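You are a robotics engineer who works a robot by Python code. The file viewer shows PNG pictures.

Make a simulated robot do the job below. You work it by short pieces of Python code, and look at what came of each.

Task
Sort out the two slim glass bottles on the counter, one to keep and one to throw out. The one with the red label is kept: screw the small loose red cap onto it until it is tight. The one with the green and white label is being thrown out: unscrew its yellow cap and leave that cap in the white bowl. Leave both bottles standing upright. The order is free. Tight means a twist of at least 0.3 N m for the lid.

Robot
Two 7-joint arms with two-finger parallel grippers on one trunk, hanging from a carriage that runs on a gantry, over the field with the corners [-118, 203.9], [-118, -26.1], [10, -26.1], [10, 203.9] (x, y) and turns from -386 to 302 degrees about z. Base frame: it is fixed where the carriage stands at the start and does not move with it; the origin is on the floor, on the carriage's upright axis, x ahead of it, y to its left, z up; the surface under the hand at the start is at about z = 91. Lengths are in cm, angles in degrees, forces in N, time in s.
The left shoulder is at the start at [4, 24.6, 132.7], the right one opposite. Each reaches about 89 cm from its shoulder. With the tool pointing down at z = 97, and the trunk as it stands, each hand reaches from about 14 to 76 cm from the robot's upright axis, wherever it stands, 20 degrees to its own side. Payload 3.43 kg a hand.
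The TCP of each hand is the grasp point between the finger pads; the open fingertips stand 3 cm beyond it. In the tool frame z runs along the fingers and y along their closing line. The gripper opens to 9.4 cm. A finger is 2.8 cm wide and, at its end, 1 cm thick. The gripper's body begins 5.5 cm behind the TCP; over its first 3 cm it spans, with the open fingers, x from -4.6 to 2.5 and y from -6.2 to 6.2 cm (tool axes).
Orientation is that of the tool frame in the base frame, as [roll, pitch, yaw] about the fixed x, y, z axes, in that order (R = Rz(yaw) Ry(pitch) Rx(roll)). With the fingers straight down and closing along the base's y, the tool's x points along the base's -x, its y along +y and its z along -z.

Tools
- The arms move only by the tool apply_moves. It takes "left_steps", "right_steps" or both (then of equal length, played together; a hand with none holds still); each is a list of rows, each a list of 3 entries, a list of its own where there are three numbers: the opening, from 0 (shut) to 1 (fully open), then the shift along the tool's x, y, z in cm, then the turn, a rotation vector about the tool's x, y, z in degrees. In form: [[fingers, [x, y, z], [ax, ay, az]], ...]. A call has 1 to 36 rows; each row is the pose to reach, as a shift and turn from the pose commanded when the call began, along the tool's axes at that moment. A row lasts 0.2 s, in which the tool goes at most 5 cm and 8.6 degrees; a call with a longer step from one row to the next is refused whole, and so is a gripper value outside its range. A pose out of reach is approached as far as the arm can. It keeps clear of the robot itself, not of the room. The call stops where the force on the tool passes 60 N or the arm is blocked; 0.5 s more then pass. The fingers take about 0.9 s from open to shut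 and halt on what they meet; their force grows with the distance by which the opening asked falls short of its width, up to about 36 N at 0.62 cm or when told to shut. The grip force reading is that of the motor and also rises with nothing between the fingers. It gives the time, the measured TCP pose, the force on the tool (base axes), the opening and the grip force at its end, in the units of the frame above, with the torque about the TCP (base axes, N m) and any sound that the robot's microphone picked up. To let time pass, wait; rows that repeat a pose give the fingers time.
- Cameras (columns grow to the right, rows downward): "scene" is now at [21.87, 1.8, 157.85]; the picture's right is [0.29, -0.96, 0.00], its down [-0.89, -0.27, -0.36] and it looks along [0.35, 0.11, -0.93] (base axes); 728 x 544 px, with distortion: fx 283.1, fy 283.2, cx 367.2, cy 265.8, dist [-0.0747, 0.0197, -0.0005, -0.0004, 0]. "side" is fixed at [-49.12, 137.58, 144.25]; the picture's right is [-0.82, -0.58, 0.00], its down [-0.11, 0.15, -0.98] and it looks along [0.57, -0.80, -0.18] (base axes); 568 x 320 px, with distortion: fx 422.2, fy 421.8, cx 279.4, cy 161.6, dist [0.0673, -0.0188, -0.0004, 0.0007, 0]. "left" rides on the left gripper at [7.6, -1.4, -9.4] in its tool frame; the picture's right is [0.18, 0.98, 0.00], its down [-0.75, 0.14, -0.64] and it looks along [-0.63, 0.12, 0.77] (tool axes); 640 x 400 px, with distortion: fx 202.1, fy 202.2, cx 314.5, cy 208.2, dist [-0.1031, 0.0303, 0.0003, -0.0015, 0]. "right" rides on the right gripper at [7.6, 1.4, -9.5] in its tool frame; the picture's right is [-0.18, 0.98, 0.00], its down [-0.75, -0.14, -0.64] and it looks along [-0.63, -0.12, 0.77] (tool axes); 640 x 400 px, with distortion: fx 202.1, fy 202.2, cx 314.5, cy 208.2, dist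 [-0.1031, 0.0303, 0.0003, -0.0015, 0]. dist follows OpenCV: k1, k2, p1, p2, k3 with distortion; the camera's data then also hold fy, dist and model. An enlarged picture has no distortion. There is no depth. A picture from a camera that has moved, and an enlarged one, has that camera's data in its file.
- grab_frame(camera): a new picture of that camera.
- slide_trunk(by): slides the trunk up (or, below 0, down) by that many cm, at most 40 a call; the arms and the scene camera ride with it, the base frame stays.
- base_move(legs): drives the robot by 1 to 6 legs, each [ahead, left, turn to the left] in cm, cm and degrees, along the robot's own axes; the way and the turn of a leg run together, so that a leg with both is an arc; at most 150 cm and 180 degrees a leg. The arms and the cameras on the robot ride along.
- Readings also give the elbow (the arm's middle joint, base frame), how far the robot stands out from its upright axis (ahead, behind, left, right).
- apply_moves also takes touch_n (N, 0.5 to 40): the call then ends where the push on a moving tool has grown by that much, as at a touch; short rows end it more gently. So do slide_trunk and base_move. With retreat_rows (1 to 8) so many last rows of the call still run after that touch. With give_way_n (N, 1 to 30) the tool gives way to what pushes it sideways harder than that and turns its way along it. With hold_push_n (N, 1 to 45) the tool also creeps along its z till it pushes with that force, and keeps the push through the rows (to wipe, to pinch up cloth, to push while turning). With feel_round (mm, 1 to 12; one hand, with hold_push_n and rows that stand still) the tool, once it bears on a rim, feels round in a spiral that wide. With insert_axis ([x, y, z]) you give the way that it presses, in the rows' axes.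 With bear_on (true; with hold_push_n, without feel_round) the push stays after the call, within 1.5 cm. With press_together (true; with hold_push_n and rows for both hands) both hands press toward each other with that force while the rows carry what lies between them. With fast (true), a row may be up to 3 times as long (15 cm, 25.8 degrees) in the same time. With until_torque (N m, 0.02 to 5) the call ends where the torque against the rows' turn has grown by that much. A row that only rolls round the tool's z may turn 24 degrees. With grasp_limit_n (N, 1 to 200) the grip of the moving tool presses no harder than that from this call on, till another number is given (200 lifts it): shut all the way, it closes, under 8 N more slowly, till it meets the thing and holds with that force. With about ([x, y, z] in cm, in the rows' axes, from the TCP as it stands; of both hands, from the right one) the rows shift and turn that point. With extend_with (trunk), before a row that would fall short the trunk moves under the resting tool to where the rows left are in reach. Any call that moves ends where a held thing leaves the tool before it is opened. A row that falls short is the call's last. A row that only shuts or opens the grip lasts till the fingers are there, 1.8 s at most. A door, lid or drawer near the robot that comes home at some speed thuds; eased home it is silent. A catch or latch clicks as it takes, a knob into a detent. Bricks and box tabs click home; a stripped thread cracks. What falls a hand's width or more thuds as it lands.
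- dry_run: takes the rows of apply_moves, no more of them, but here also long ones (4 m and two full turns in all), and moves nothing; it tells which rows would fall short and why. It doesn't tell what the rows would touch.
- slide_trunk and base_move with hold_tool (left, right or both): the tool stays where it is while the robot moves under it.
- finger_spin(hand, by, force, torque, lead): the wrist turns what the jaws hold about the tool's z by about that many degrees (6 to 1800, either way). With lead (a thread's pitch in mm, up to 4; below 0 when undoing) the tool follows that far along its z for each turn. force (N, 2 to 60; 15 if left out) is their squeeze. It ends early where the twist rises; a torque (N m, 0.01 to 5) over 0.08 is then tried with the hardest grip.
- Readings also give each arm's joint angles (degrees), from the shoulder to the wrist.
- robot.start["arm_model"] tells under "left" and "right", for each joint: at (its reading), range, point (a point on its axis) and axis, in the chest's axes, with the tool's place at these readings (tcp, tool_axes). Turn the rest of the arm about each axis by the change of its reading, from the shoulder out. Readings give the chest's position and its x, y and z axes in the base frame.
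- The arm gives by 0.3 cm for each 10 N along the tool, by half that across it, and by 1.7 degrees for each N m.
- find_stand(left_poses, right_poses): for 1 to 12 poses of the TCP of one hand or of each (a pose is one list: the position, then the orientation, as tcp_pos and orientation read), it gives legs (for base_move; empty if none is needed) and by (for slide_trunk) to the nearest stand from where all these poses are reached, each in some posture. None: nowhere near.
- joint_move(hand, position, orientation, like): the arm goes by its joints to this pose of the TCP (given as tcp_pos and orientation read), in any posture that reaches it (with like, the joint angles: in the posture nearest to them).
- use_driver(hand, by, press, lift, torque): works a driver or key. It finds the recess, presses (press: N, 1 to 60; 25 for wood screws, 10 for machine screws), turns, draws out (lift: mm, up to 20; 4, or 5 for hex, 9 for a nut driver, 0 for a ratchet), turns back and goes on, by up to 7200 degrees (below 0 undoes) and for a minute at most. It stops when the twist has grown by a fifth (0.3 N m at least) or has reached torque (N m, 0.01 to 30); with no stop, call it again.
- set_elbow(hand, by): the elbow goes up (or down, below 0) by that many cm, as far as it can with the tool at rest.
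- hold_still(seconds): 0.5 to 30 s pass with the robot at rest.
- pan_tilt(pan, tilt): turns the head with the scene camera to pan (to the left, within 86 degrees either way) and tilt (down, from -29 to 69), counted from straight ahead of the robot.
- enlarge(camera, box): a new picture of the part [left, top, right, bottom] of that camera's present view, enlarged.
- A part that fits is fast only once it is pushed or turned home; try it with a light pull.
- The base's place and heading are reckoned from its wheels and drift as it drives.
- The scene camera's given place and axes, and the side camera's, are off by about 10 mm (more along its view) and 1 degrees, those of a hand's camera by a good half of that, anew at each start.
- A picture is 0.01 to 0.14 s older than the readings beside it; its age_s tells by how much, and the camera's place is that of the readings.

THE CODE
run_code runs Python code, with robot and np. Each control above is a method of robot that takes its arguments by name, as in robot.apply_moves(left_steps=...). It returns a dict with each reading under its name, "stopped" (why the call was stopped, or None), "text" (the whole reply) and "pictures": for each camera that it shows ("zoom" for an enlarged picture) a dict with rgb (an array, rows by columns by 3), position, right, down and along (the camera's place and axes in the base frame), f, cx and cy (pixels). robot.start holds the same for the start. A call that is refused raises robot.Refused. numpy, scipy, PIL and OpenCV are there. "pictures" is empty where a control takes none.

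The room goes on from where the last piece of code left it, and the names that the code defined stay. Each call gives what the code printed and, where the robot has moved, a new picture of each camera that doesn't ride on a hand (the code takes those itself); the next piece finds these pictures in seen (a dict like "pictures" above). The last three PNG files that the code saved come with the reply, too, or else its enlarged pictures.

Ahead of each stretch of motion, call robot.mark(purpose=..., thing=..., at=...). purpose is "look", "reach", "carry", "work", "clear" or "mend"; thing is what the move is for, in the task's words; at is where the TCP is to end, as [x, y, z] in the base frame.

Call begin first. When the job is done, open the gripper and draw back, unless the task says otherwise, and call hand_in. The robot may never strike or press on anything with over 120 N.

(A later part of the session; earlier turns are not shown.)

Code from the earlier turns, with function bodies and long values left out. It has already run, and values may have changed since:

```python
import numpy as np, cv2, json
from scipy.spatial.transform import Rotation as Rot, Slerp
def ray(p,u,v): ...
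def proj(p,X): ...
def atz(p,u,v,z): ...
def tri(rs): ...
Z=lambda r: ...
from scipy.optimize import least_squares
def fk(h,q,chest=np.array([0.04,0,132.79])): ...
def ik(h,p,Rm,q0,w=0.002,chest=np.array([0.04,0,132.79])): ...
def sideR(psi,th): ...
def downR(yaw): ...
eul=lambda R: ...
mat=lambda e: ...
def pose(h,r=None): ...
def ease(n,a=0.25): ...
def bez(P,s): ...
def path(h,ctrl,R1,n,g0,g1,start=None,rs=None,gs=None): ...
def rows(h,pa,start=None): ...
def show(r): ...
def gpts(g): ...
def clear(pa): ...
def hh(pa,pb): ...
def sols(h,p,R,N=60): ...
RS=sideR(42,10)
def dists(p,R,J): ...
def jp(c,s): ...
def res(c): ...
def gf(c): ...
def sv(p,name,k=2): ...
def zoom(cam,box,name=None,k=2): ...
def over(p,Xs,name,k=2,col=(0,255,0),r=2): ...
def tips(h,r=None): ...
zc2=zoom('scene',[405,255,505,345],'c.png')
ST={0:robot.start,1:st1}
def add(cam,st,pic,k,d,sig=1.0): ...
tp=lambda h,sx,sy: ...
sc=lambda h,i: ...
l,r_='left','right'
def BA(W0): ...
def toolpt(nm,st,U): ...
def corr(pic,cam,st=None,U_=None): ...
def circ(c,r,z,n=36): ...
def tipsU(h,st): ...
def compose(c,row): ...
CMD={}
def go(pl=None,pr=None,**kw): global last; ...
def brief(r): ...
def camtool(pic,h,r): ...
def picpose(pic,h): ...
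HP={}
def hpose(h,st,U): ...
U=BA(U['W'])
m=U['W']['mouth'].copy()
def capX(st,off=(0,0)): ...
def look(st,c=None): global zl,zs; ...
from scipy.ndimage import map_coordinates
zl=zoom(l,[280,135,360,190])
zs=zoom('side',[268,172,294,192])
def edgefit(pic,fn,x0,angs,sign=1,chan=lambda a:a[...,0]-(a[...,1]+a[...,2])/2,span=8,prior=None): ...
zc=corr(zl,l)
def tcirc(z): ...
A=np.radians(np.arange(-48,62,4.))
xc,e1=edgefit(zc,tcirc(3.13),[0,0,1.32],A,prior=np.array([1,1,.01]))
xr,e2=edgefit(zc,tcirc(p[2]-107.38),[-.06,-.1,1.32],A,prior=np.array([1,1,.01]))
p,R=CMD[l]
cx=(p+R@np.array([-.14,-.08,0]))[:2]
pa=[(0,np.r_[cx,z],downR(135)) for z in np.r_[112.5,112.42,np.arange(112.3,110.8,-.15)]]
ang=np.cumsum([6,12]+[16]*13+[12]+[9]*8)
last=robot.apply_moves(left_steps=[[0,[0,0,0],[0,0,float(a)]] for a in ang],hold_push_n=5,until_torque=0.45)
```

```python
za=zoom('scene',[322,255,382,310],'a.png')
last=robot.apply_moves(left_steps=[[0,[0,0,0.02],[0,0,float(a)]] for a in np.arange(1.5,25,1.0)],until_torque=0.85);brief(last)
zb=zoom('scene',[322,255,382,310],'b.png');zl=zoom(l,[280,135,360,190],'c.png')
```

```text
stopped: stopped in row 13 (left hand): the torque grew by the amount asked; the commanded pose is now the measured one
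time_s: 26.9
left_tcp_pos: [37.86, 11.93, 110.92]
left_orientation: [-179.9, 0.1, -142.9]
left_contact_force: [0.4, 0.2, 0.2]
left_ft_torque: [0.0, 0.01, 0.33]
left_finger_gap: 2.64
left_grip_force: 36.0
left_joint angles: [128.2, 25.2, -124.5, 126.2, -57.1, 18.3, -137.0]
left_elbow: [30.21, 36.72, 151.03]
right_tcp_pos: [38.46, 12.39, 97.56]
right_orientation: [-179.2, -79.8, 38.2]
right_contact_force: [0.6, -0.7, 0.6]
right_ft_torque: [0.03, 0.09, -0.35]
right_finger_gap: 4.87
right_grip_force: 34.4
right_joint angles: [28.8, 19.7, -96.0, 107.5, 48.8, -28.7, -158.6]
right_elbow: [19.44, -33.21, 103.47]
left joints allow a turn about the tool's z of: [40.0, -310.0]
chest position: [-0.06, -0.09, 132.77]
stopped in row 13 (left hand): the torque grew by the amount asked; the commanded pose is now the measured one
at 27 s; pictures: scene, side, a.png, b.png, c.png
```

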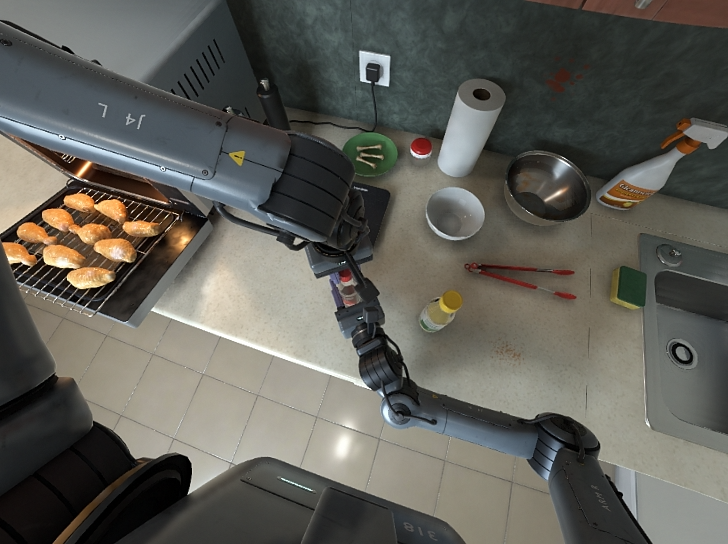

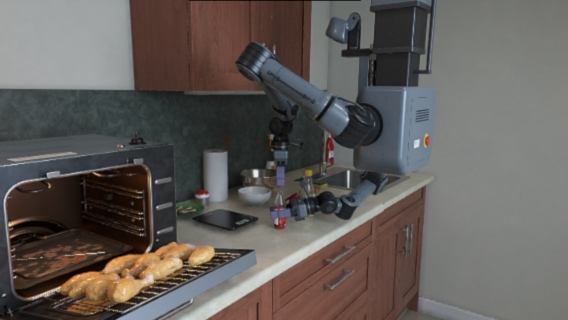

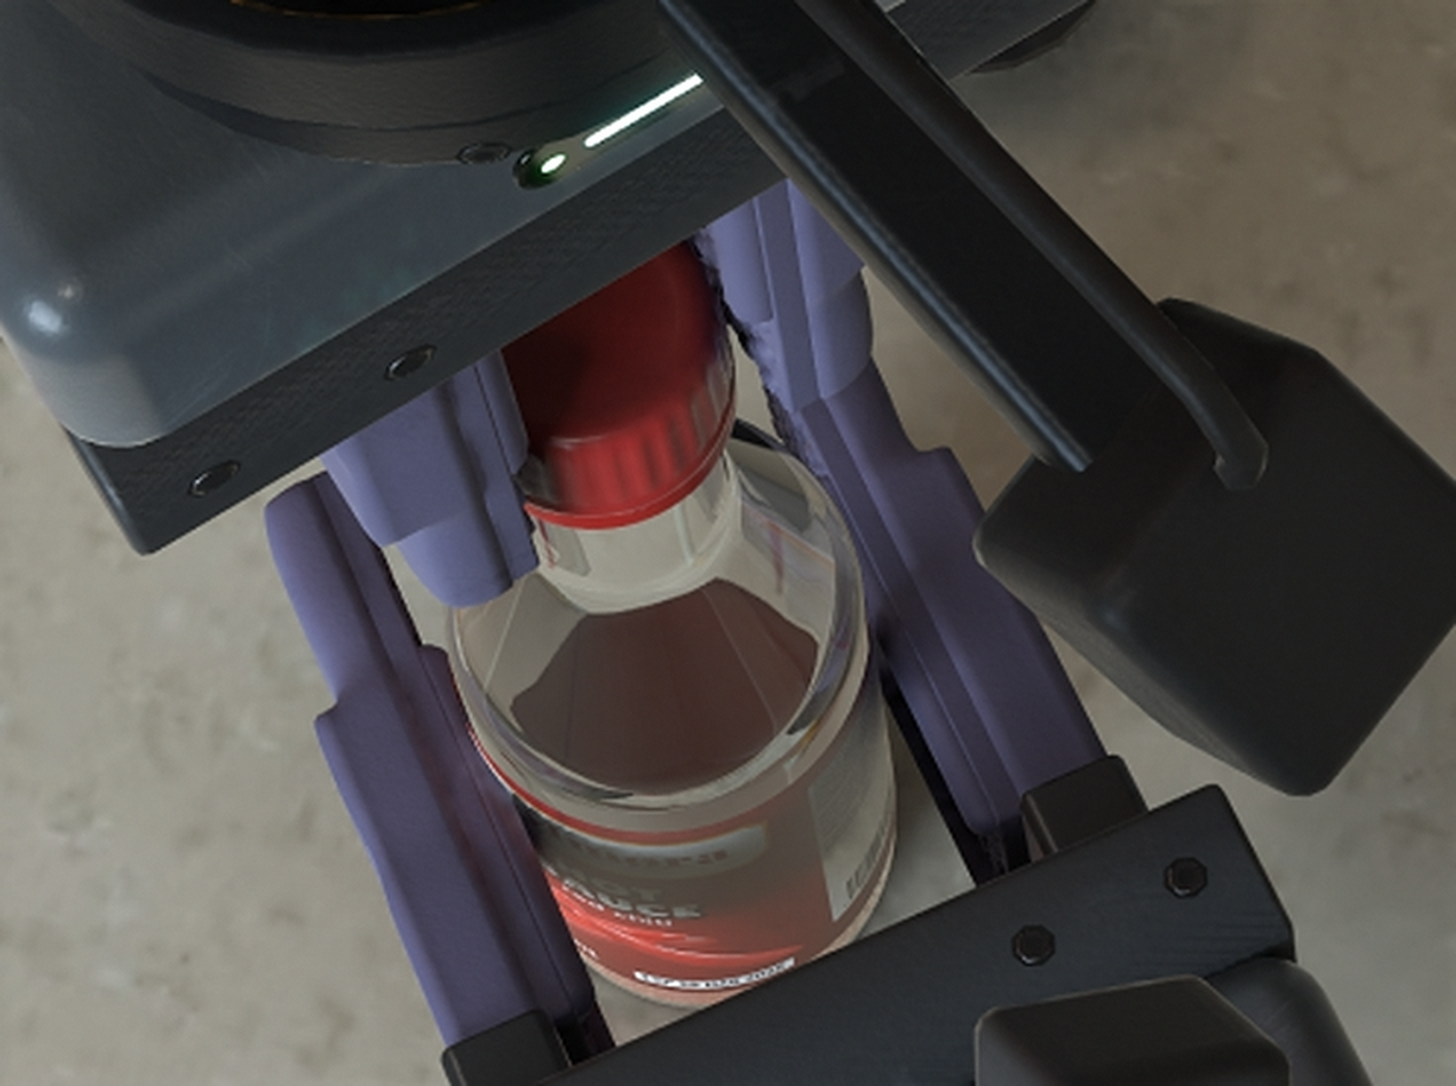

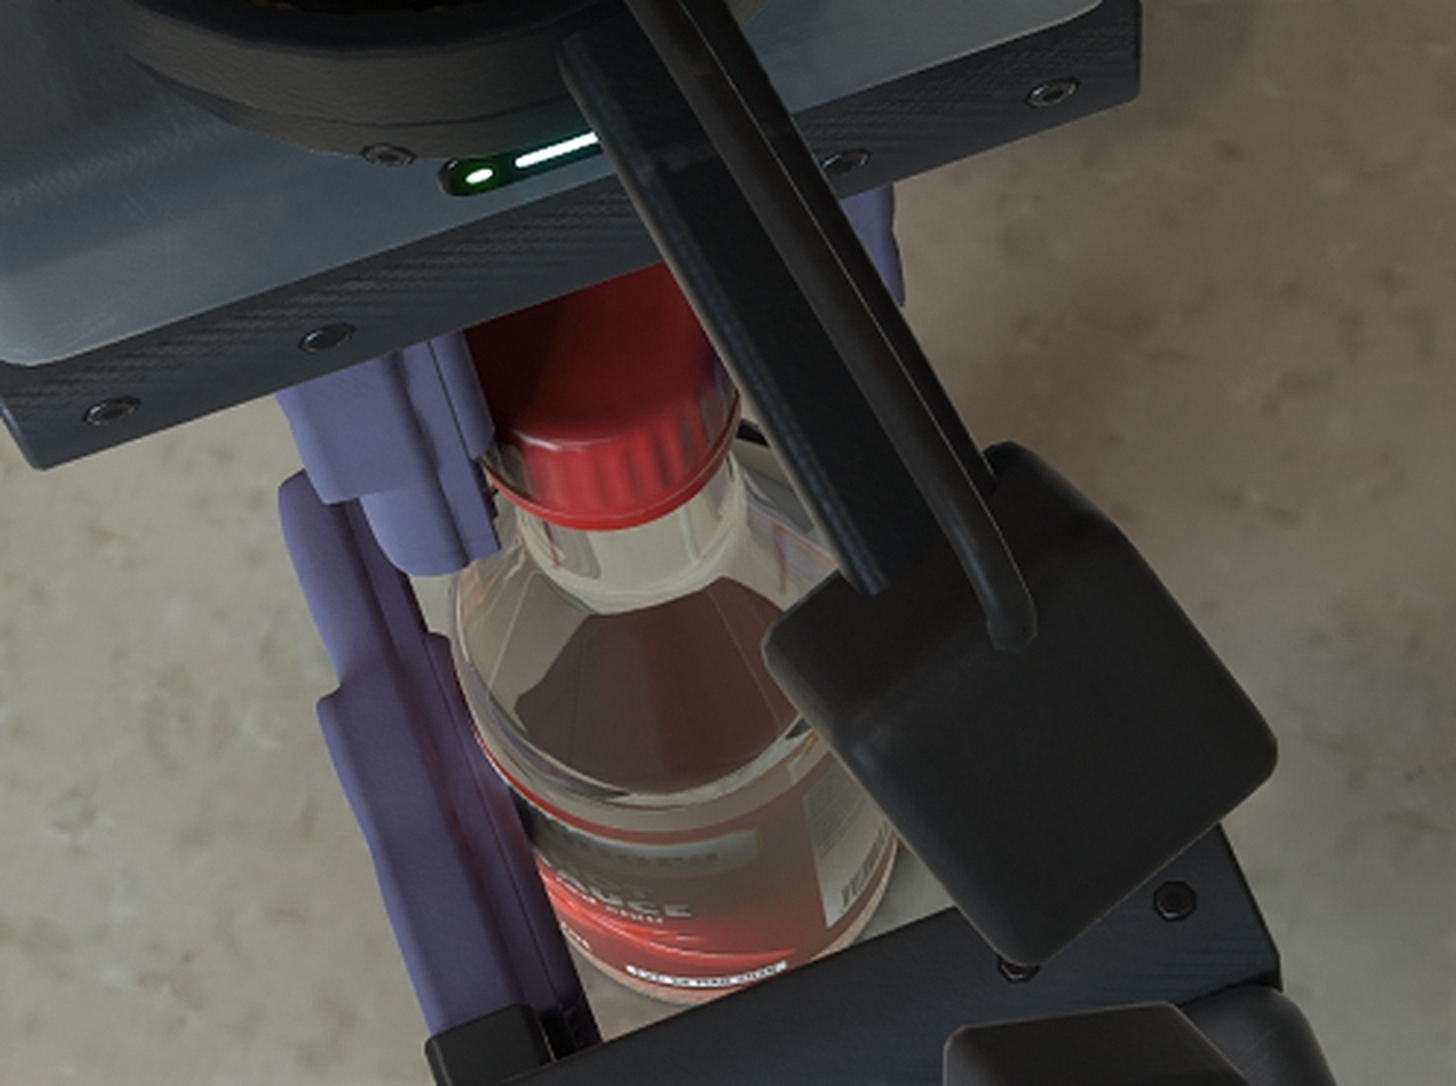

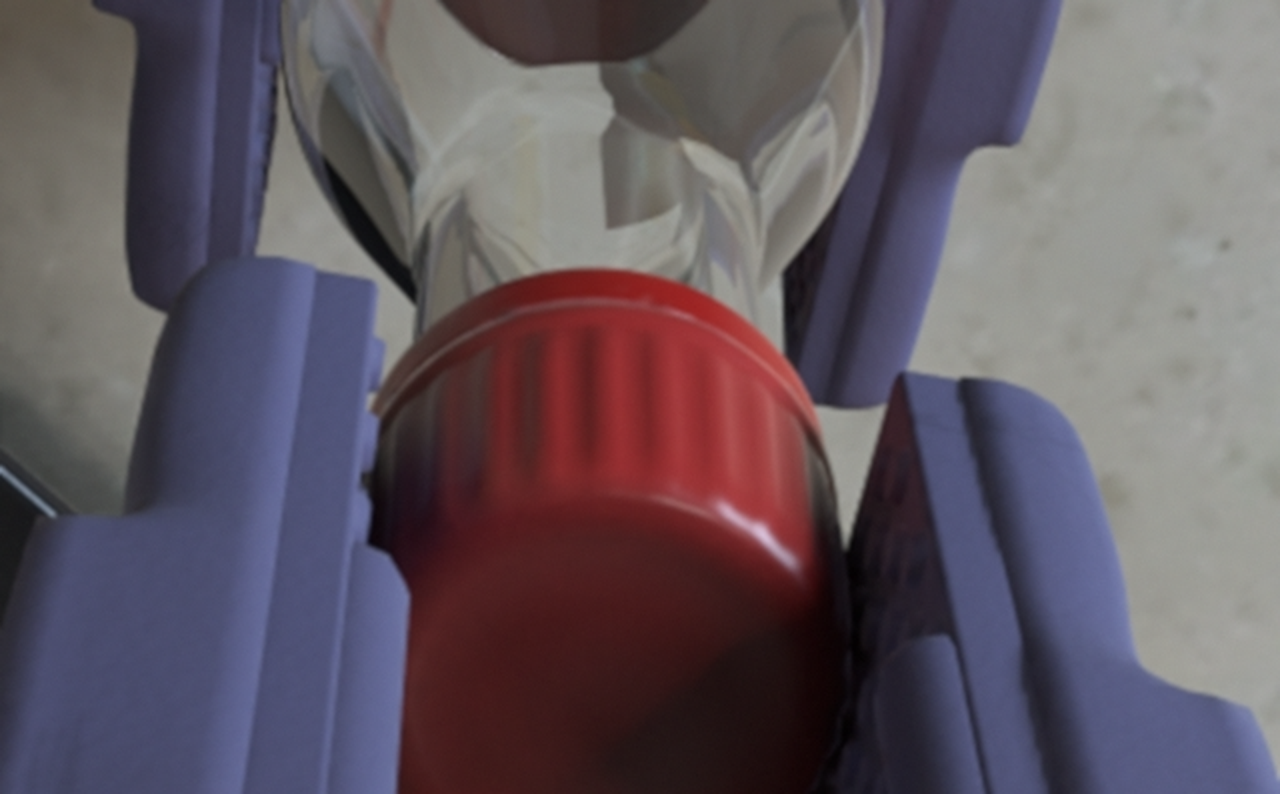

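```python
ST[7]=last
HP[7,l]=picpose(zl,l);HP[7,r_]=picpose(gf(r_),r_)
y=U['W']['ycap'].copy();print(y)
zy=zoom('side',[292,164,326,186])
X=np.r_[circ(y,1.85,110.5,24),circ(y,1.85,108.85,24),circ(y,2.95,91.3),circ(y,2.95,100)]
over(corr(zy,'side'),X,'a.png',r=1);over(corr(zc2,'scene'),X,'b.png',r=1)
from scipy.interpolate import CubicSpline,make_interp_spline,BSpline
def bspl(ctrl,s,k=3):
    ctrl=np.array(ctrl,float);n=len(ctrl);t=np.r_[[0]*k,np.linspace(0,1,n-k+1),[1]*k];B=BSpline(t,ctrl,k)
    u=np.linspace(0,1,400);L=np.r_[0,np.cumsum(np.linalg.norm(np.diff(B(u),axis=0),axis=1))]
    return B(np.interp(s,L/L[-1],u)),L[-1]
OB={'red':[37.95,11.95,2.3,109.6],'yel':[y[0],y[1],2.97,110.7]}
CMD[l]=HP[7,l];CMD[r_]=(np.array([38.46,12.41,97.5]),RS)
RY=sideR(30,10);gY=np.array([y[0],y[1],97.6])+0.6*RY[:,2]
n=22;s=ease(n,.2)
hz=lambda R:np.r_[R[:2,2]/np.linalg.norm(R[:2,2]),0]
ps,Ln=bspl([CMD[r_][0],CMD[r_][0]-5*RS[:,2],[29,3.8,99],[26.5,-6,99],gY-11.5*RY[:,2]+[0,0,-.5],gY-5*RY[:,2],gY],s);print(Ln)
Rs=Slerp([0,1],Rot.from_matrix([RS,RY]))(np.clip((s-.12)/.45,0,1)).as_matrix()
pr=[(1,p,R) for p,R in zip(ps,Rs)]
gl=np.array([y[0],y[1],112.1])
ps,Ln=bspl([CMD[l][0],CMD[l][0]+[0,0,3],[38,11.5,116.8],[38,-7.7,117.5],gl+[0,0,3],gl],ease(n,.3))
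Rs=Slerp([0,1],Rot.from_matrix([CMD[l][1],downR(-172)]))(np.clip((s-.1)/.7,0,1)).as_matrix()
pl=[(.6,p,R) for p,R in zip(ps,Rs)]
for a,b in zip(pl,pr): print(a[1],b[1],round(hh([a],[b]),1),[float(v) for v in clear([b])[0].values()])
print(robot.dry_run(left_steps=rows(l,pl,CMD[l]),right_steps=rows(r_,pr,CMD[r_]))['text'])
```

```text
[ 37.94  -8.03 110.69]
38.453462406882
[ 37.98  11.87 111.12] [38.28 12.25 97.54] 3.8 [2.4, 5.9]
[ 37.98  11.87 111.52] [37.73 11.76 97.67] 4.6 [2.4, 5.8]
[ 37.98  11.86 112.18] [36.83 10.93 97.86] 5.8 [2.4, 5.7]
[ 37.98  11.78 113.1 ] [35.57  9.77 98.11] 7.4 [2.4, 5.7]
[ 37.98  11.46 114.24] [34.01  8.27 98.37] 9.3 [2.7, 5.7]
[ 37.99  10.54 115.34] [32.51  6.7  98.58] 10.9 [3.7, 5.6]
[ 37.99   8.99 116.05] [31.11  5.03 98.74] 12.1 [5.0, 5.2]
[ 38.     7.29 116.45] [29.88  3.24 98.86] 13.3 [6.5, 4.6]
[ 38.     5.57 116.7 ] [28.86  1.31 98.93] 14.2 [8.1, 3.6]
[ 38.     3.84 116.87] [28.09 -0.72 98.98] 14.7 [9.7, 2.4]
[ 38.     2.1  116.98] [27.56 -2.84 98.99] 15.0 [11.2, 1.6]
[ 38.     0.36 117.03] [27.3 -5.  99. ] 15.3 [12.6, 1.8]
[ 37.99  -1.39 117.02] [27.33 -7.18 99.  ] 15.5 [14.0, 2.6]
[ 37.99  -3.12 116.94] [27.77 -9.31 98.98] 15.4 [15.4, 3.3]
[ 37.98  -4.85 116.74] [ 28.99 -11.06  98.9 ] 14.4 [16.2, 3.7]
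[ 37.97  -6.5  116.27] [ 31.08 -11.35  98.69] 11.7 [15.5, 3.1]
[ 37.96  -7.57 115.33] [ 33.12 -10.64  98.43] 8.9 [14.1, 2.1]
[ 37.95  -7.93 114.21] [35.05 -9.67 98.13] 6.4 [12.6, 1.7]
[ 37.95  -8.01 113.29] [36.55 -8.83 97.87] 4.6 [11.5, 1.7]
[ 37.94  -8.03 112.63] [37.61 -8.23 97.66] 3.4 [10.8, 1.8]
[ 37.94  -8.03 112.23] [38.24 -7.86 97.54] 2.7 [10.5, 1.7]
[ 37.94  -8.03 112.1 ] [38.46 -7.74 97.5 ] 2.5 [10.3, 1.6]
right hand would fall short: row 9, 10, 11, 12, 13 (row 9: joint 5, 7 at its end (1 is at the shoulder); short by 1.2 cm and 1.0 degrees; another posture of the arm reaches the last pose; with extend_with the robot looks for a place from which the rows are in reach)
at 27 s; pictures: scene, side, a.png, b.png
```

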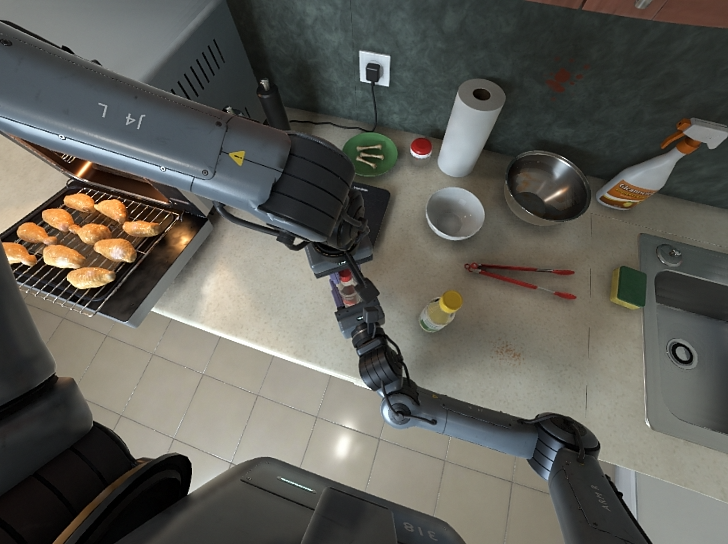

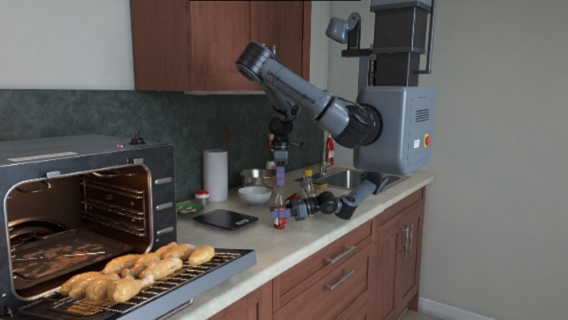

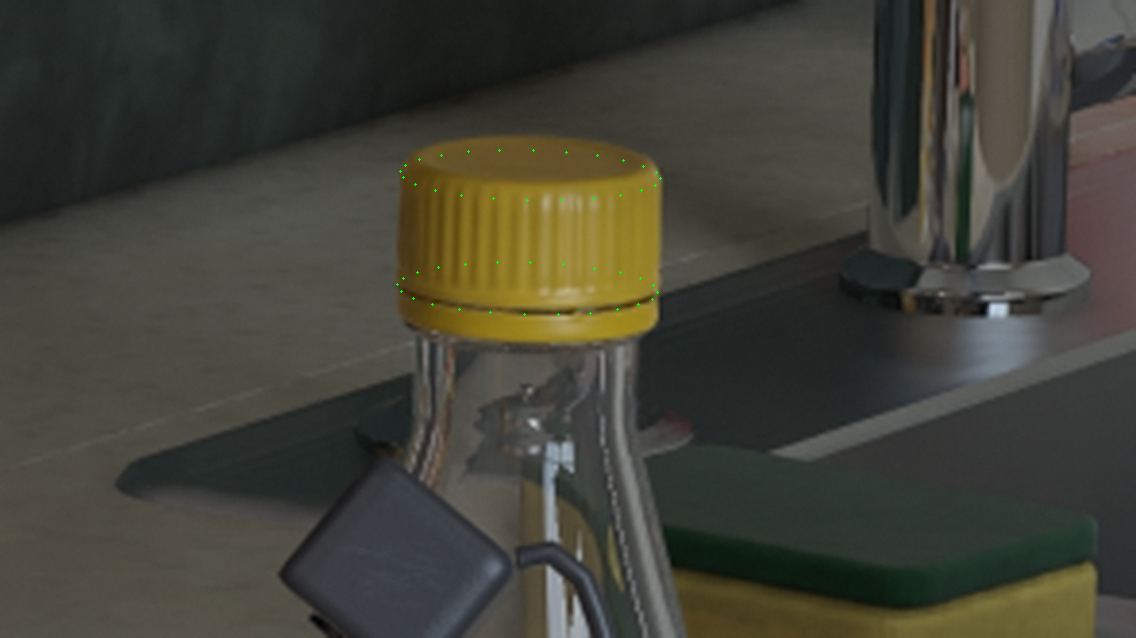

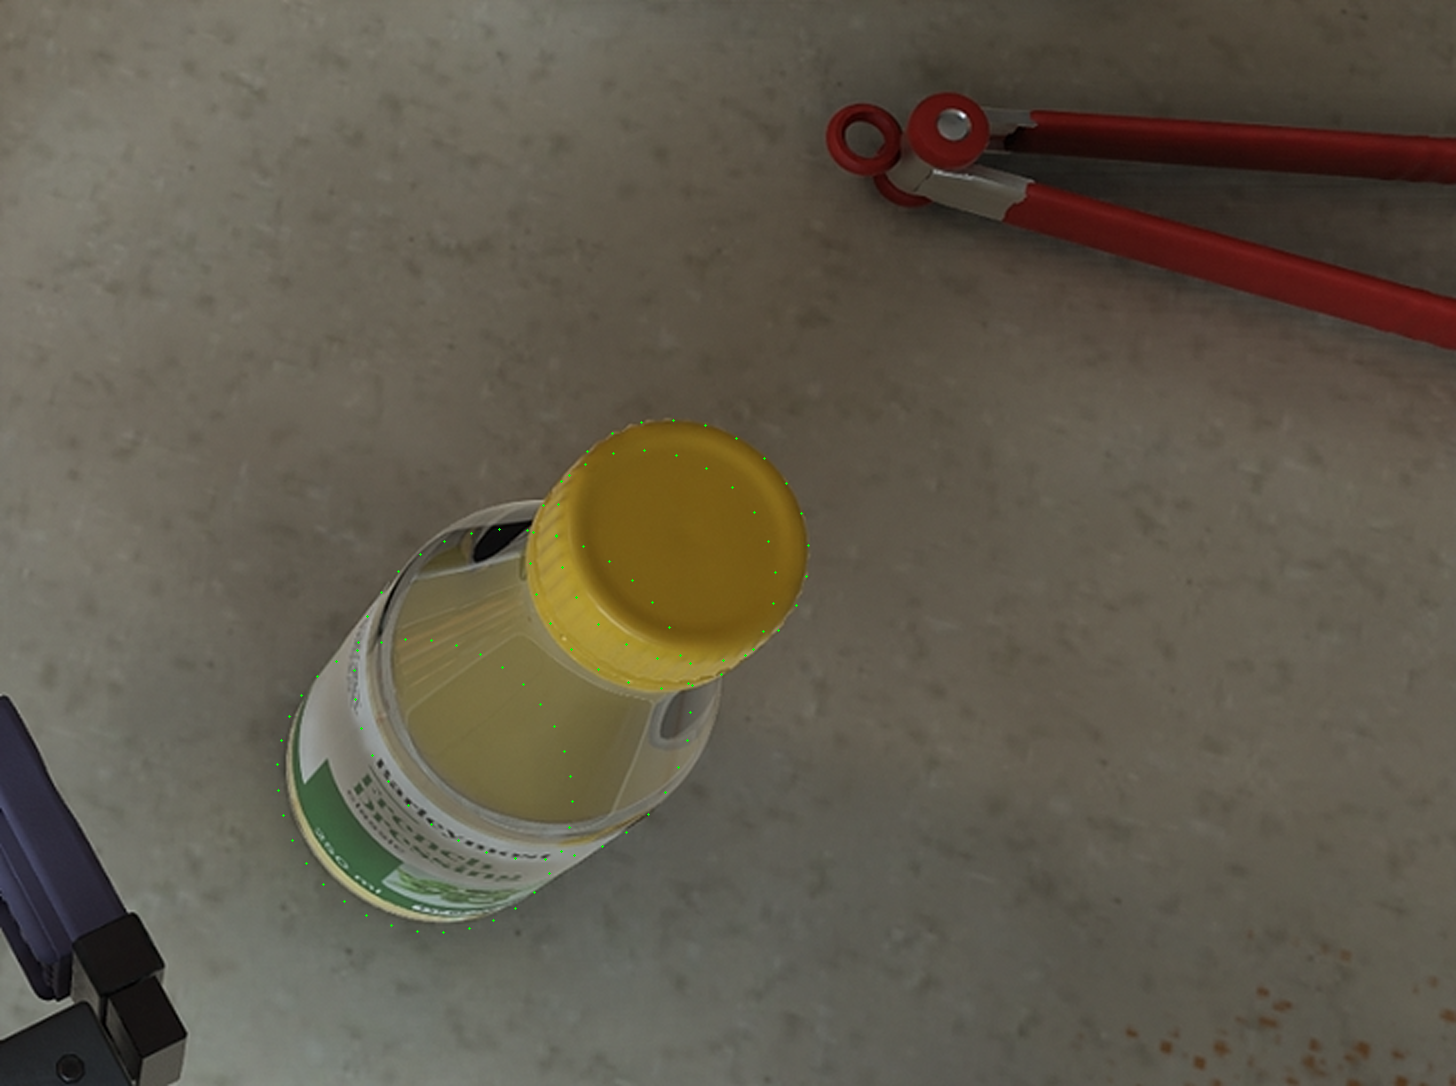

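```python
RY=sideR(37,10);gY=np.array([y[0],y[1],97.6])+0.6*RY[:,2]
n=22;s=ease(n,.2)
ps,Ln=bspl([CMD[r_][0],CMD[r_][0]-5*RS[:,2],[28,3.6,99],[23.2,-5,99],gY-13*RY[:,2]+[0,0,-.7],gY-5*RY[:,2],gY],s);print(Ln)
Rs=Slerp([0,1],Rot.from_matrix([RS,RY]))(np.clip((s-.35)/.4,0,1)).as_matrix()
pr=[(1,p,R) for p,R in zip(ps,Rs)]
for a,b in zip(pl,pr): print(b[1],round(hh([a],[b]),1),[float(v) for v in clear([b])[0].values()])
d=robot.dry_run(left_steps=rows(l,pl,CMD[l]),right_steps=rows(r_,pr,CMD[r_]))['text'];print(d)
```

```text
42.87468259048068
[38.26 12.23 97.55] 3.9 [2.4, 5.9]
[37.65 11.68 97.68] 4.7 [2.4, 5.8]
[36.63 10.78 97.9 ] 6.0 [2.4, 5.7]
[35.19  9.51 98.15] 7.8 [2.4, 5.7]
[33.38  7.91 98.42] 9.9 [3.2, 5.8]
[31.59  6.28 98.63] 11.7 [4.8, 5.6]
[29.86  4.58 98.78] 13.1 [6.7, 5.5]
[28.24  2.77 98.88] 14.1 [8.8, 5.3]
[26.8   0.82 98.95] 14.8 [10.8, 4.7]
[25.65 -1.33 98.99] 15.4 [12.7, 4.1]
[24.96 -3.65 99.  ] 15.9 [14.5, 3.7]
[24.87 -6.07 99.01] 16.3 [16.1, 3.7]
[25.38 -8.45 99.01] 16.3 [17.1, 4.0]
[ 26.46 -10.61  98.99] 15.9 [17.9, 4.5]
[ 28.24 -12.22  98.92] 15.2 [18.1, 4.4]
[ 30.61 -12.43  98.74] 12.3 [17.1, 3.6]
[ 32.84 -11.53  98.48] 9.2 [15.4, 2.4]
[ 34.89 -10.26  98.18] 6.5 [13.5, 1.7]
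[36.45 -9.15 97.9 ] 4.5 [12.1, 1.7]
[37.55 -8.33 97.68] 3.1 [11.1, 1.8]
[38.2  -7.84 97.54] 2.4 [10.6, 1.7]
[38.42 -7.68 97.5 ] 2.1 [10.4, 1.6]
every row is in reach
at 27 s; pictures: scene, side
```

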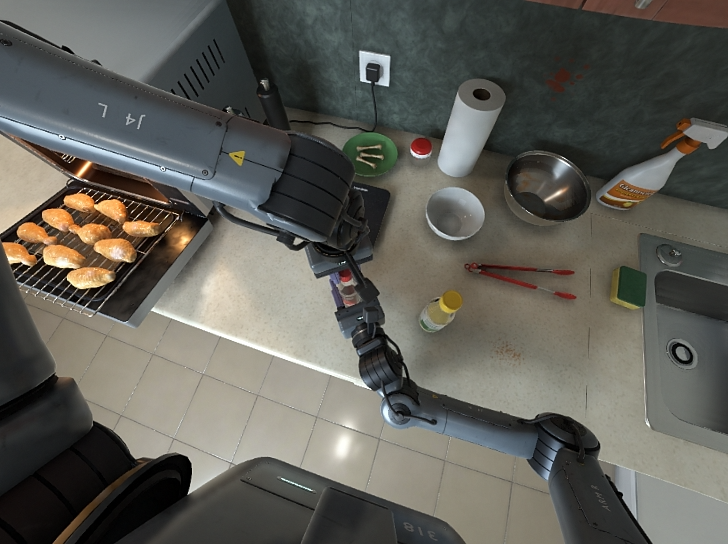

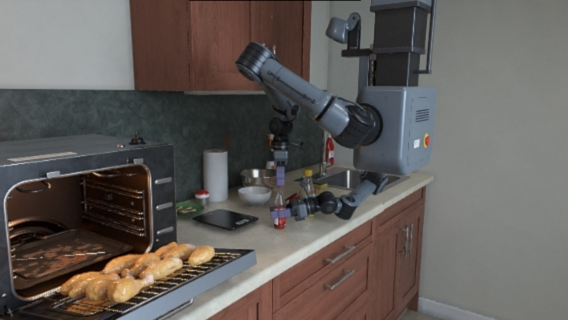

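```python
robot.mark(purpose='clear',thing='bottle with the red label',at=CMD[l][0].tolist())
go(pl=[(.6,*CMD[l])]*2,pr=[(0,*CMD[r_]),(1,*CMD[r_])])
pp,RR=pose(r_);dev=Rot.from_matrix(RR@RS.T).as_rotvec(degrees=True);print('right dev',pp-CMD[r_][0],dev)
if last['stopped'] is None and np.linalg.norm(dev)<1.2 and last['right_finger_gap']>8 and last['left_finger_gap']>5:
    pr2=[(1 if i<18 else .8,p,R) for i,(g,p,R) in enumerate(pr)]
    robot.mark(purpose='reach',thing='bottle with the green and white label, and its yellow cap',at=gl.tolist())
    go(pl=pl+[pl[-1]],pr=pr2+[(0,gY,RY)])
    ST[8]=last
    zl=zoom(l,[255,115,385,205]);zs=zoom('side',[280,158,336,220])
    HP[8,l]=picpose(zl,l);print('left by picture',HP[8,l][0],eul(HP[8,l][1]))
    X=np.r_[circ(y,1.85,110.5,24),circ(y,1.85,108.45,24),tipsU(l,8)]
    over(corr(zl,l),X,'a.png',r=1);over(corr(zs,'side'),X,'c.png',r=1)
```

```text
stopped: None
time_s: 28.7
left_tcp_pos: [37.89, 11.91, 110.92]
left_orientation: [-179.9, 0.1, -142.2]
left_contact_force: [0.5, 0.2, -0.4]
left_mean force: [0.0, 0.04, -0.18]
left_ft_torque: [-0.02, -0.03, -0.02]
left_finger_gap: 5.65
left_grip_force: 0.1
left_joint angles: [128.1, 25.2, -124.4, 126.1, -57.2, 18.4, -136.5]
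left_elbow: [30.21, 36.72, 151.03]
right_tcp_pos: [38.47, 12.39, 97.56]
right_orientation: [-179.3, -79.8, 39.1]
right_contact_force: [-0.2, -0.1, 0.1]
right_mean force: [-0.11, 0.05, 0.0]
right_ft_torque: [0.01, 0.01, 0.02]
right_finger_gap: 9.38
right_grip_force: 0.0
right_joint angles: [29.2, 20.2, -96.1, 107.7, 47.9, -28.6, -157.9]
right_elbow: [20.0, -33.23, 104.08]
left joints allow a turn about the tool's z of: [40.0, -310.0]
right joints allow a turn about the tool's z of: [310.0, -40.0]
chest position: [-0.05, -0.1, 132.77]
right dev [ 0.01 -0.02  0.06] [-0.04  0.23 -2.21]
at 29 s; pictures: scene, side
```

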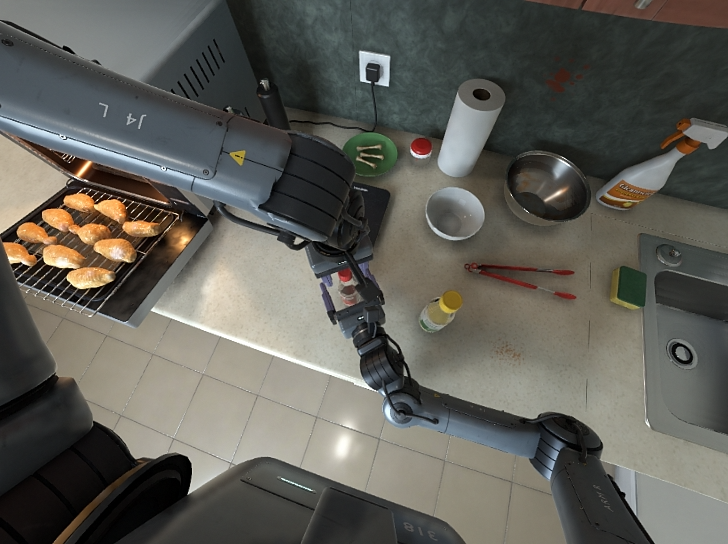

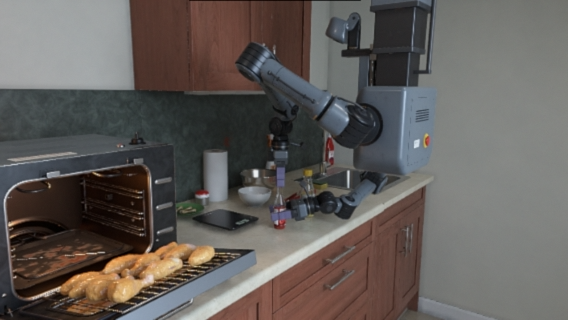

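```python
def sync(h):
    a=picpose(gf(h),h);b=pose(h)
    CMD[h]=((a[0]+b[0])/2,Rot.from_matrix([a[1],b[1]]).mean().as_matrix())
sync(l);sync(r_)
Rs=Slerp([0,.3,.4,.8,1],Rot.from_matrix([CMD[r_][1],sideR(41,10),sideR(41,10),RY,RY]))(np.clip(s,0,1)).as_matrix()
pr2=[(1 if i<19 else .8,p,R) for i,((g,p,_),R) in enumerate(zip(pr,Rs))]
d=robot.dry_run(left_steps=rows(l,pl,CMD[l]),right_steps=rows(r_,pr2,CMD[r_]))['text'];print(d)
if d.startswith('every'):
    robot.mark(purpose='reach',thing='bottle with the green and white label, and its yellow cap',at=gl.tolist())
    go(pl=pl+[pl[-1]],pr=pr2+[(0,gY,RY)])
    ST[8]=last
    zl=zoom(l,[255,115,385,205]);zs=zoom('side',[280,158,336,220])
    HP[8,l]=picpose(zl,l);print('left by picture',HP[8,l][0],eul(HP[8,l][1]))
    X=np.r_[circ(y,1.85,110.5,24),circ(y,1.85,108.45,24),tipsU(l,8)]
    over(corr(zl,l),X,'a.png',r=1);over(corr(zs,'side'),X,'c.png',r=1)
```

```text
every row is in reach
stopped: None
time_s: 34.7
left_tcp_pos: [37.93, -7.94, 112.21]
left_orientation: [-180.0, 0.1, -172.0]
left_contact_force: [1.2, -0.6, -0.7]
left_ft_torque: [0.04, -0.03, 0.01]
left_finger_gap: 5.65
left_grip_force: 0.0
left_joint angles: [126.2, -5.9, -115.8, 102.8, -53.1, 28.9, -152.1]
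left_elbow: [31.68, 18.55, 151.58]
right_tcp_pos: [38.55, -7.58, 97.35]
right_orientation: [-179.8, -80.0, 36.7]
right_contact_force: [0.6, -0.3, -0.4]
right_ft_torque: [-0.03, 0.0, 0.02]
right_finger_gap: 6.15
right_grip_force: 36.4
right_joint angles: [37.2, 52.2, -107.3, 123.2, 51.5, -16.4, -146.4]
right_elbow: [17.06, -49.42, 113.78]
left joints allow a turn about the tool's z of: [30.0, -330.0]
right joints allow a turn about the tool's z of: [320.0, -30.0]
chest position: [-0.05, -0.1, 132.76]
left by picture [ 37.94  -8.07 112.17] [-179.95    0.05 -172.08]
at 35 s; pictures: scene, side, a.png, c.png
```

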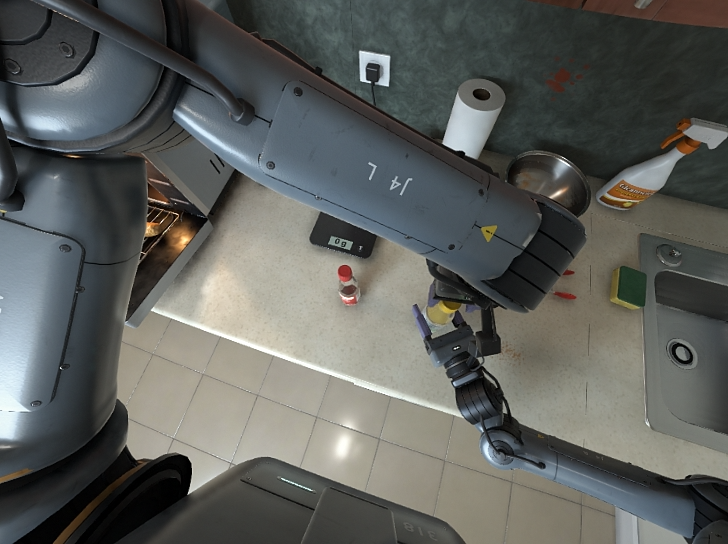

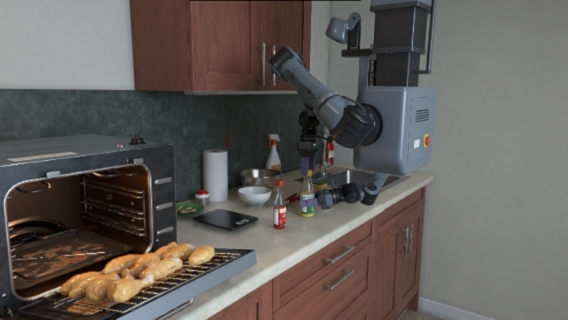

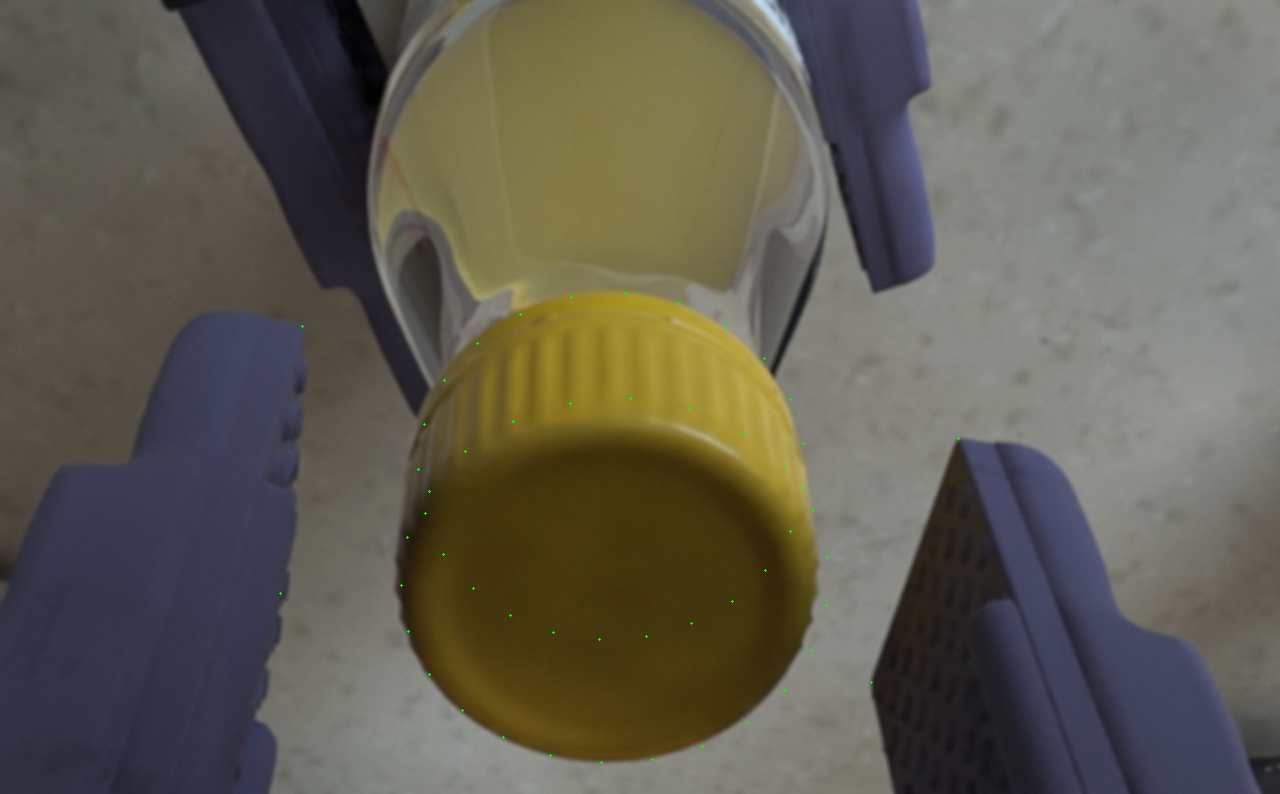

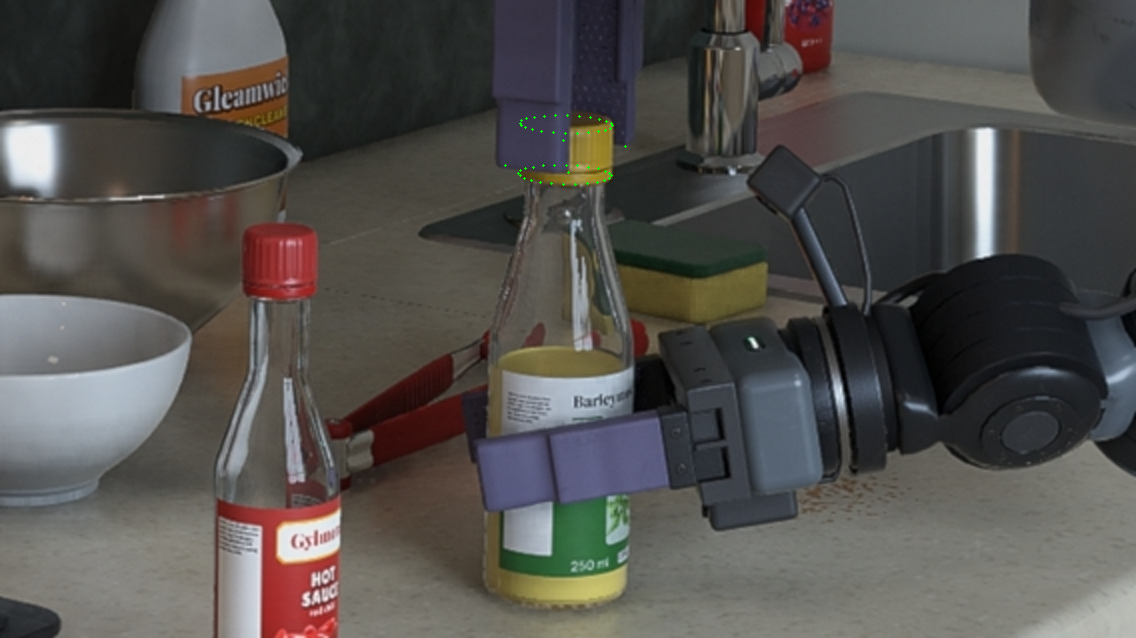

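```python
robot.mark(purpose='work',thing='yellow cap: unscrew it',at=[37.94,-8.03,112.4])
ang=np.cumsum([0,3,4,5,7,9,11])
last=robot.apply_moves(left_steps=[[0,[0,0,float(-a*.33/360)],[0,0,float(-a)]] for a in ang]);brief(last)
zl=zoom(l,[255,115,385,205],'a.png');zs=zoom('side',[280,158,336,220],'c.png')
```

```text
stopped: None
time_s: 37.2
left_tcp_pos: [37.91, -7.97, 112.25]
left_orientation: [-180.0, 0.2, -133.1]
left_contact_force: [0.0, -0.2, 0.7]
left_ft_torque: [-0.04, 0.0, -0.05]
left_finger_gap: 3.65
left_grip_force: 36.3
left_joint angles: [121.4, -4.2, -111.0, 101.7, -60.7, 26.1, -116.2]
left_elbow: [33.24, 19.15, 149.46]
right_tcp_pos: [38.51, -7.57, 97.35]
right_orientation: [-179.9, -80.0, 36.9]
right_contact_force: [-0.3, 0.5, -0.3]
right_ft_torque: [-0.01, 0.0, 0.05]
right_finger_gap: 6.15
right_grip_force: 35.5
right_joint angles: [37.1, 52.1, -107.3, 123.2, 51.5, -16.4, -146.5]
right_elbow: [17.06, -49.42, 113.78]
left joints allow a turn about the tool's z of: [70.0, -290.0]
chest position: [-0.05, -0.1, 132.76]
at 37 s; pictures: scene, side, a.png, c.png
```

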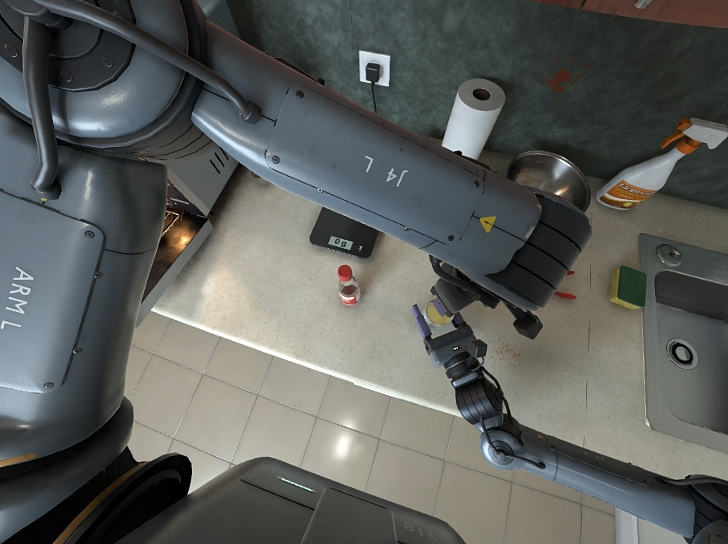

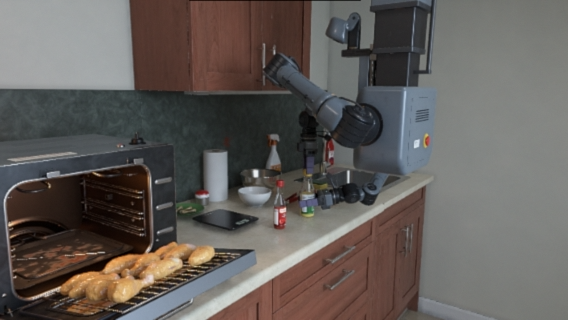

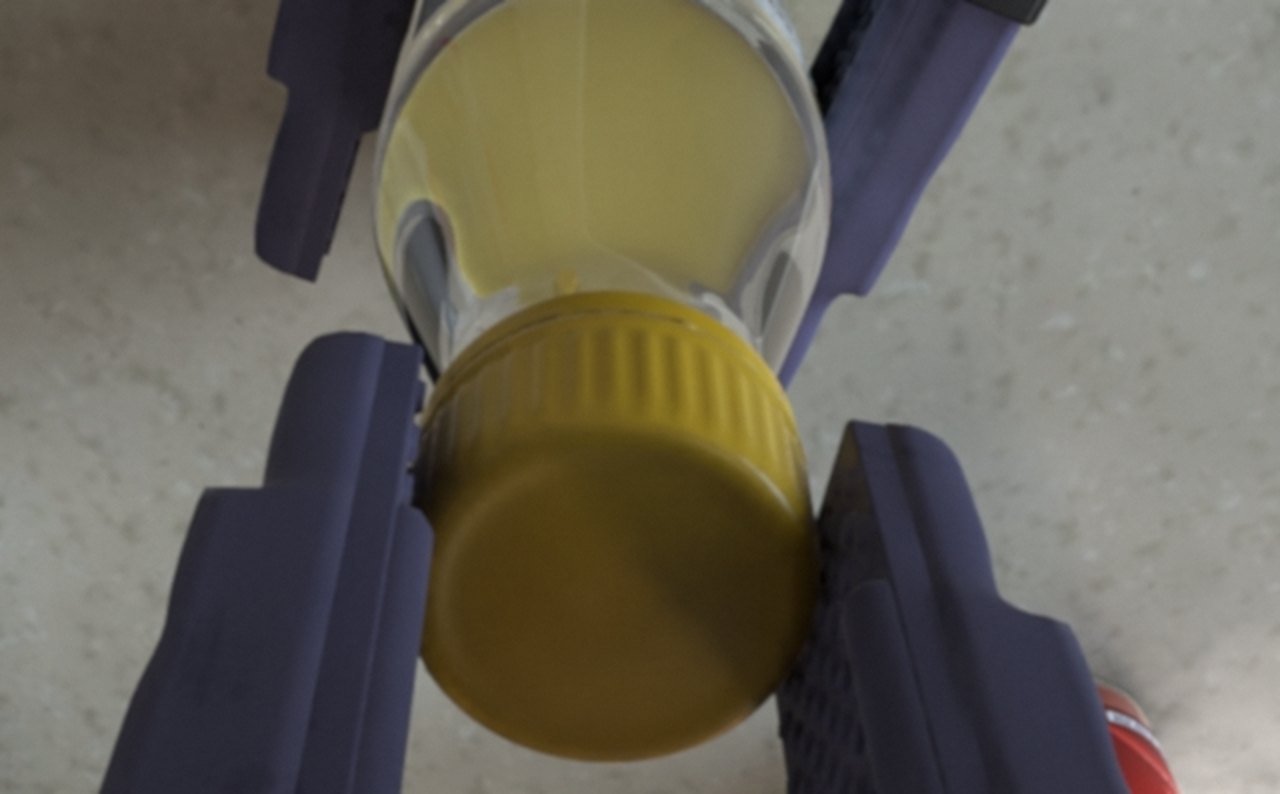

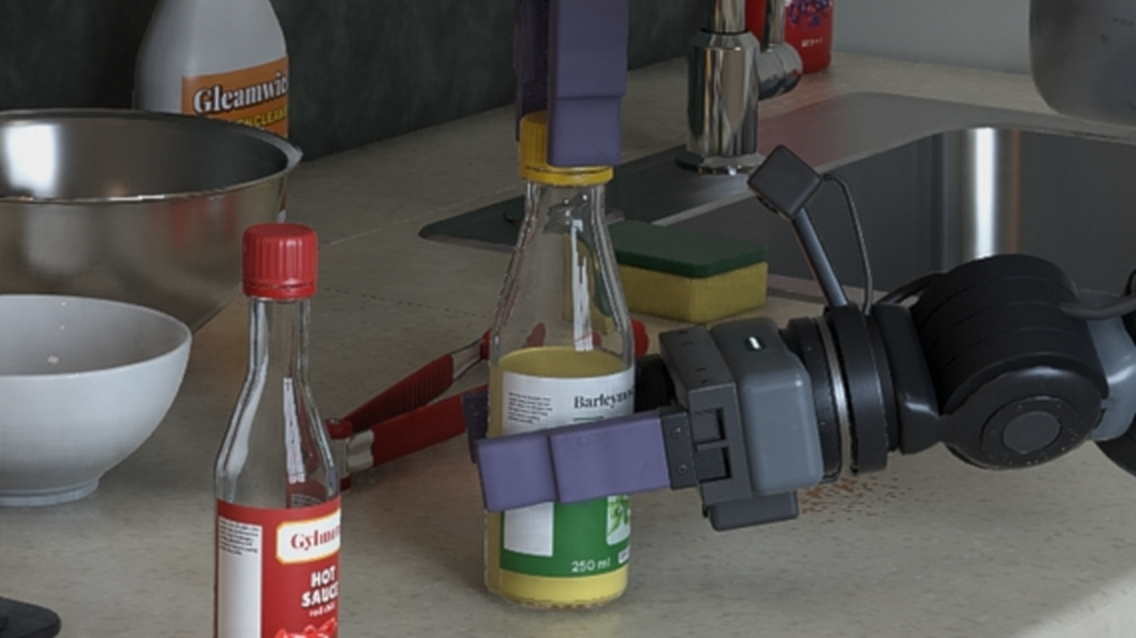

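```python
ang=np.cumsum([8,16]+[20]*11+[16,10,5]);print(ang[-1])
last=robot.apply_moves(left_steps=[[0,[0,0,float(-a*.35/360)],[0,0,float(-a)]] for a in ang]);brief(last)
if last['stopped'] is None:
    last=robot.apply_moves(left_steps=[[0,[0,0,-z],[0,0,0]] for z in (.12,.25,.4,.6,.9,1.3,1.7)],touch_n=6);brief(last)
zl=zoom(l,[255,115,385,205],'a.png');zs=zoom('side',[280,158,336,220],'c.png')
```

```text
275
stopped: None
time_s: 40.8
left_tcp_pos: [37.89, -7.81, 112.57]
left_orientation: [179.9, 0.0, 142.1]
left_contact_force: [0.6, 0.3, 0.3]
left_ft_torque: [-0.01, -0.02, -0.02]
left_finger_gap: 3.65
left_grip_force: 36.1
left_joint angles: [113.3, -2.2, -102.6, 99.8, -72.8, 20.7, 154.7]
left_elbow: [35.35, 20.42, 145.52]
right_tcp_pos: [38.53, -7.56, 97.35]
right_orientation: [180.0, -79.9, 36.9]
right_contact_force: [0.3, -0.6, 0.4]
right_ft_torque: [0.04, 0.02, 0.02]
right_finger_gap: 6.15
right_grip_force: 36.2
right_joint angles: [37.1, 52.1, -107.3, 123.0, 51.5, -16.4, -146.4]
right_elbow: [17.1, -49.51, 113.53]
left joints allow a turn about the tool's z of: [260.0, -20.0]
chest position: [0.07, -0.08, 132.72]
stopped: None
time_s: 42.6
left_tcp_pos: [38.04, -7.94, 114.19]
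left_orientation: [179.8, 0.0, 142.1]
left_contact_force: [0.7, -1.1, 0.3]
left_ft_torque: [-0.01, 0.0, 0.0]
left_finger_gap: 3.65
left_grip_force: 35.7
left_joint angles: [117.9, -2.4, -104.1, 100.1, -70.1, 24.8, 155.5]
left_elbow: [34.35, 20.16, 147.73]
right_tcp_pos: [38.53, -7.56, 97.35]
right_orientation: [-179.8, -80.0, 36.8]
right_contact_force: [-0.1, -0.3, 0.5]
right_ft_torque: [0.0, 0.0, -0.04]
right_finger_gap: 6.15
right_grip_force: 36.2
right_joint angles: [37.2, 52.2, -107.3, 123.3, 51.5, -16.5, -146.4]
right_elbow: [17.02, -49.44, 113.88]
left joints allow a turn about the tool's z of: [240.0, -20.0]
chest position: [-0.03, -0.02, 132.58]
at 43 s; pictures: scene, side, a.png, c.png
```

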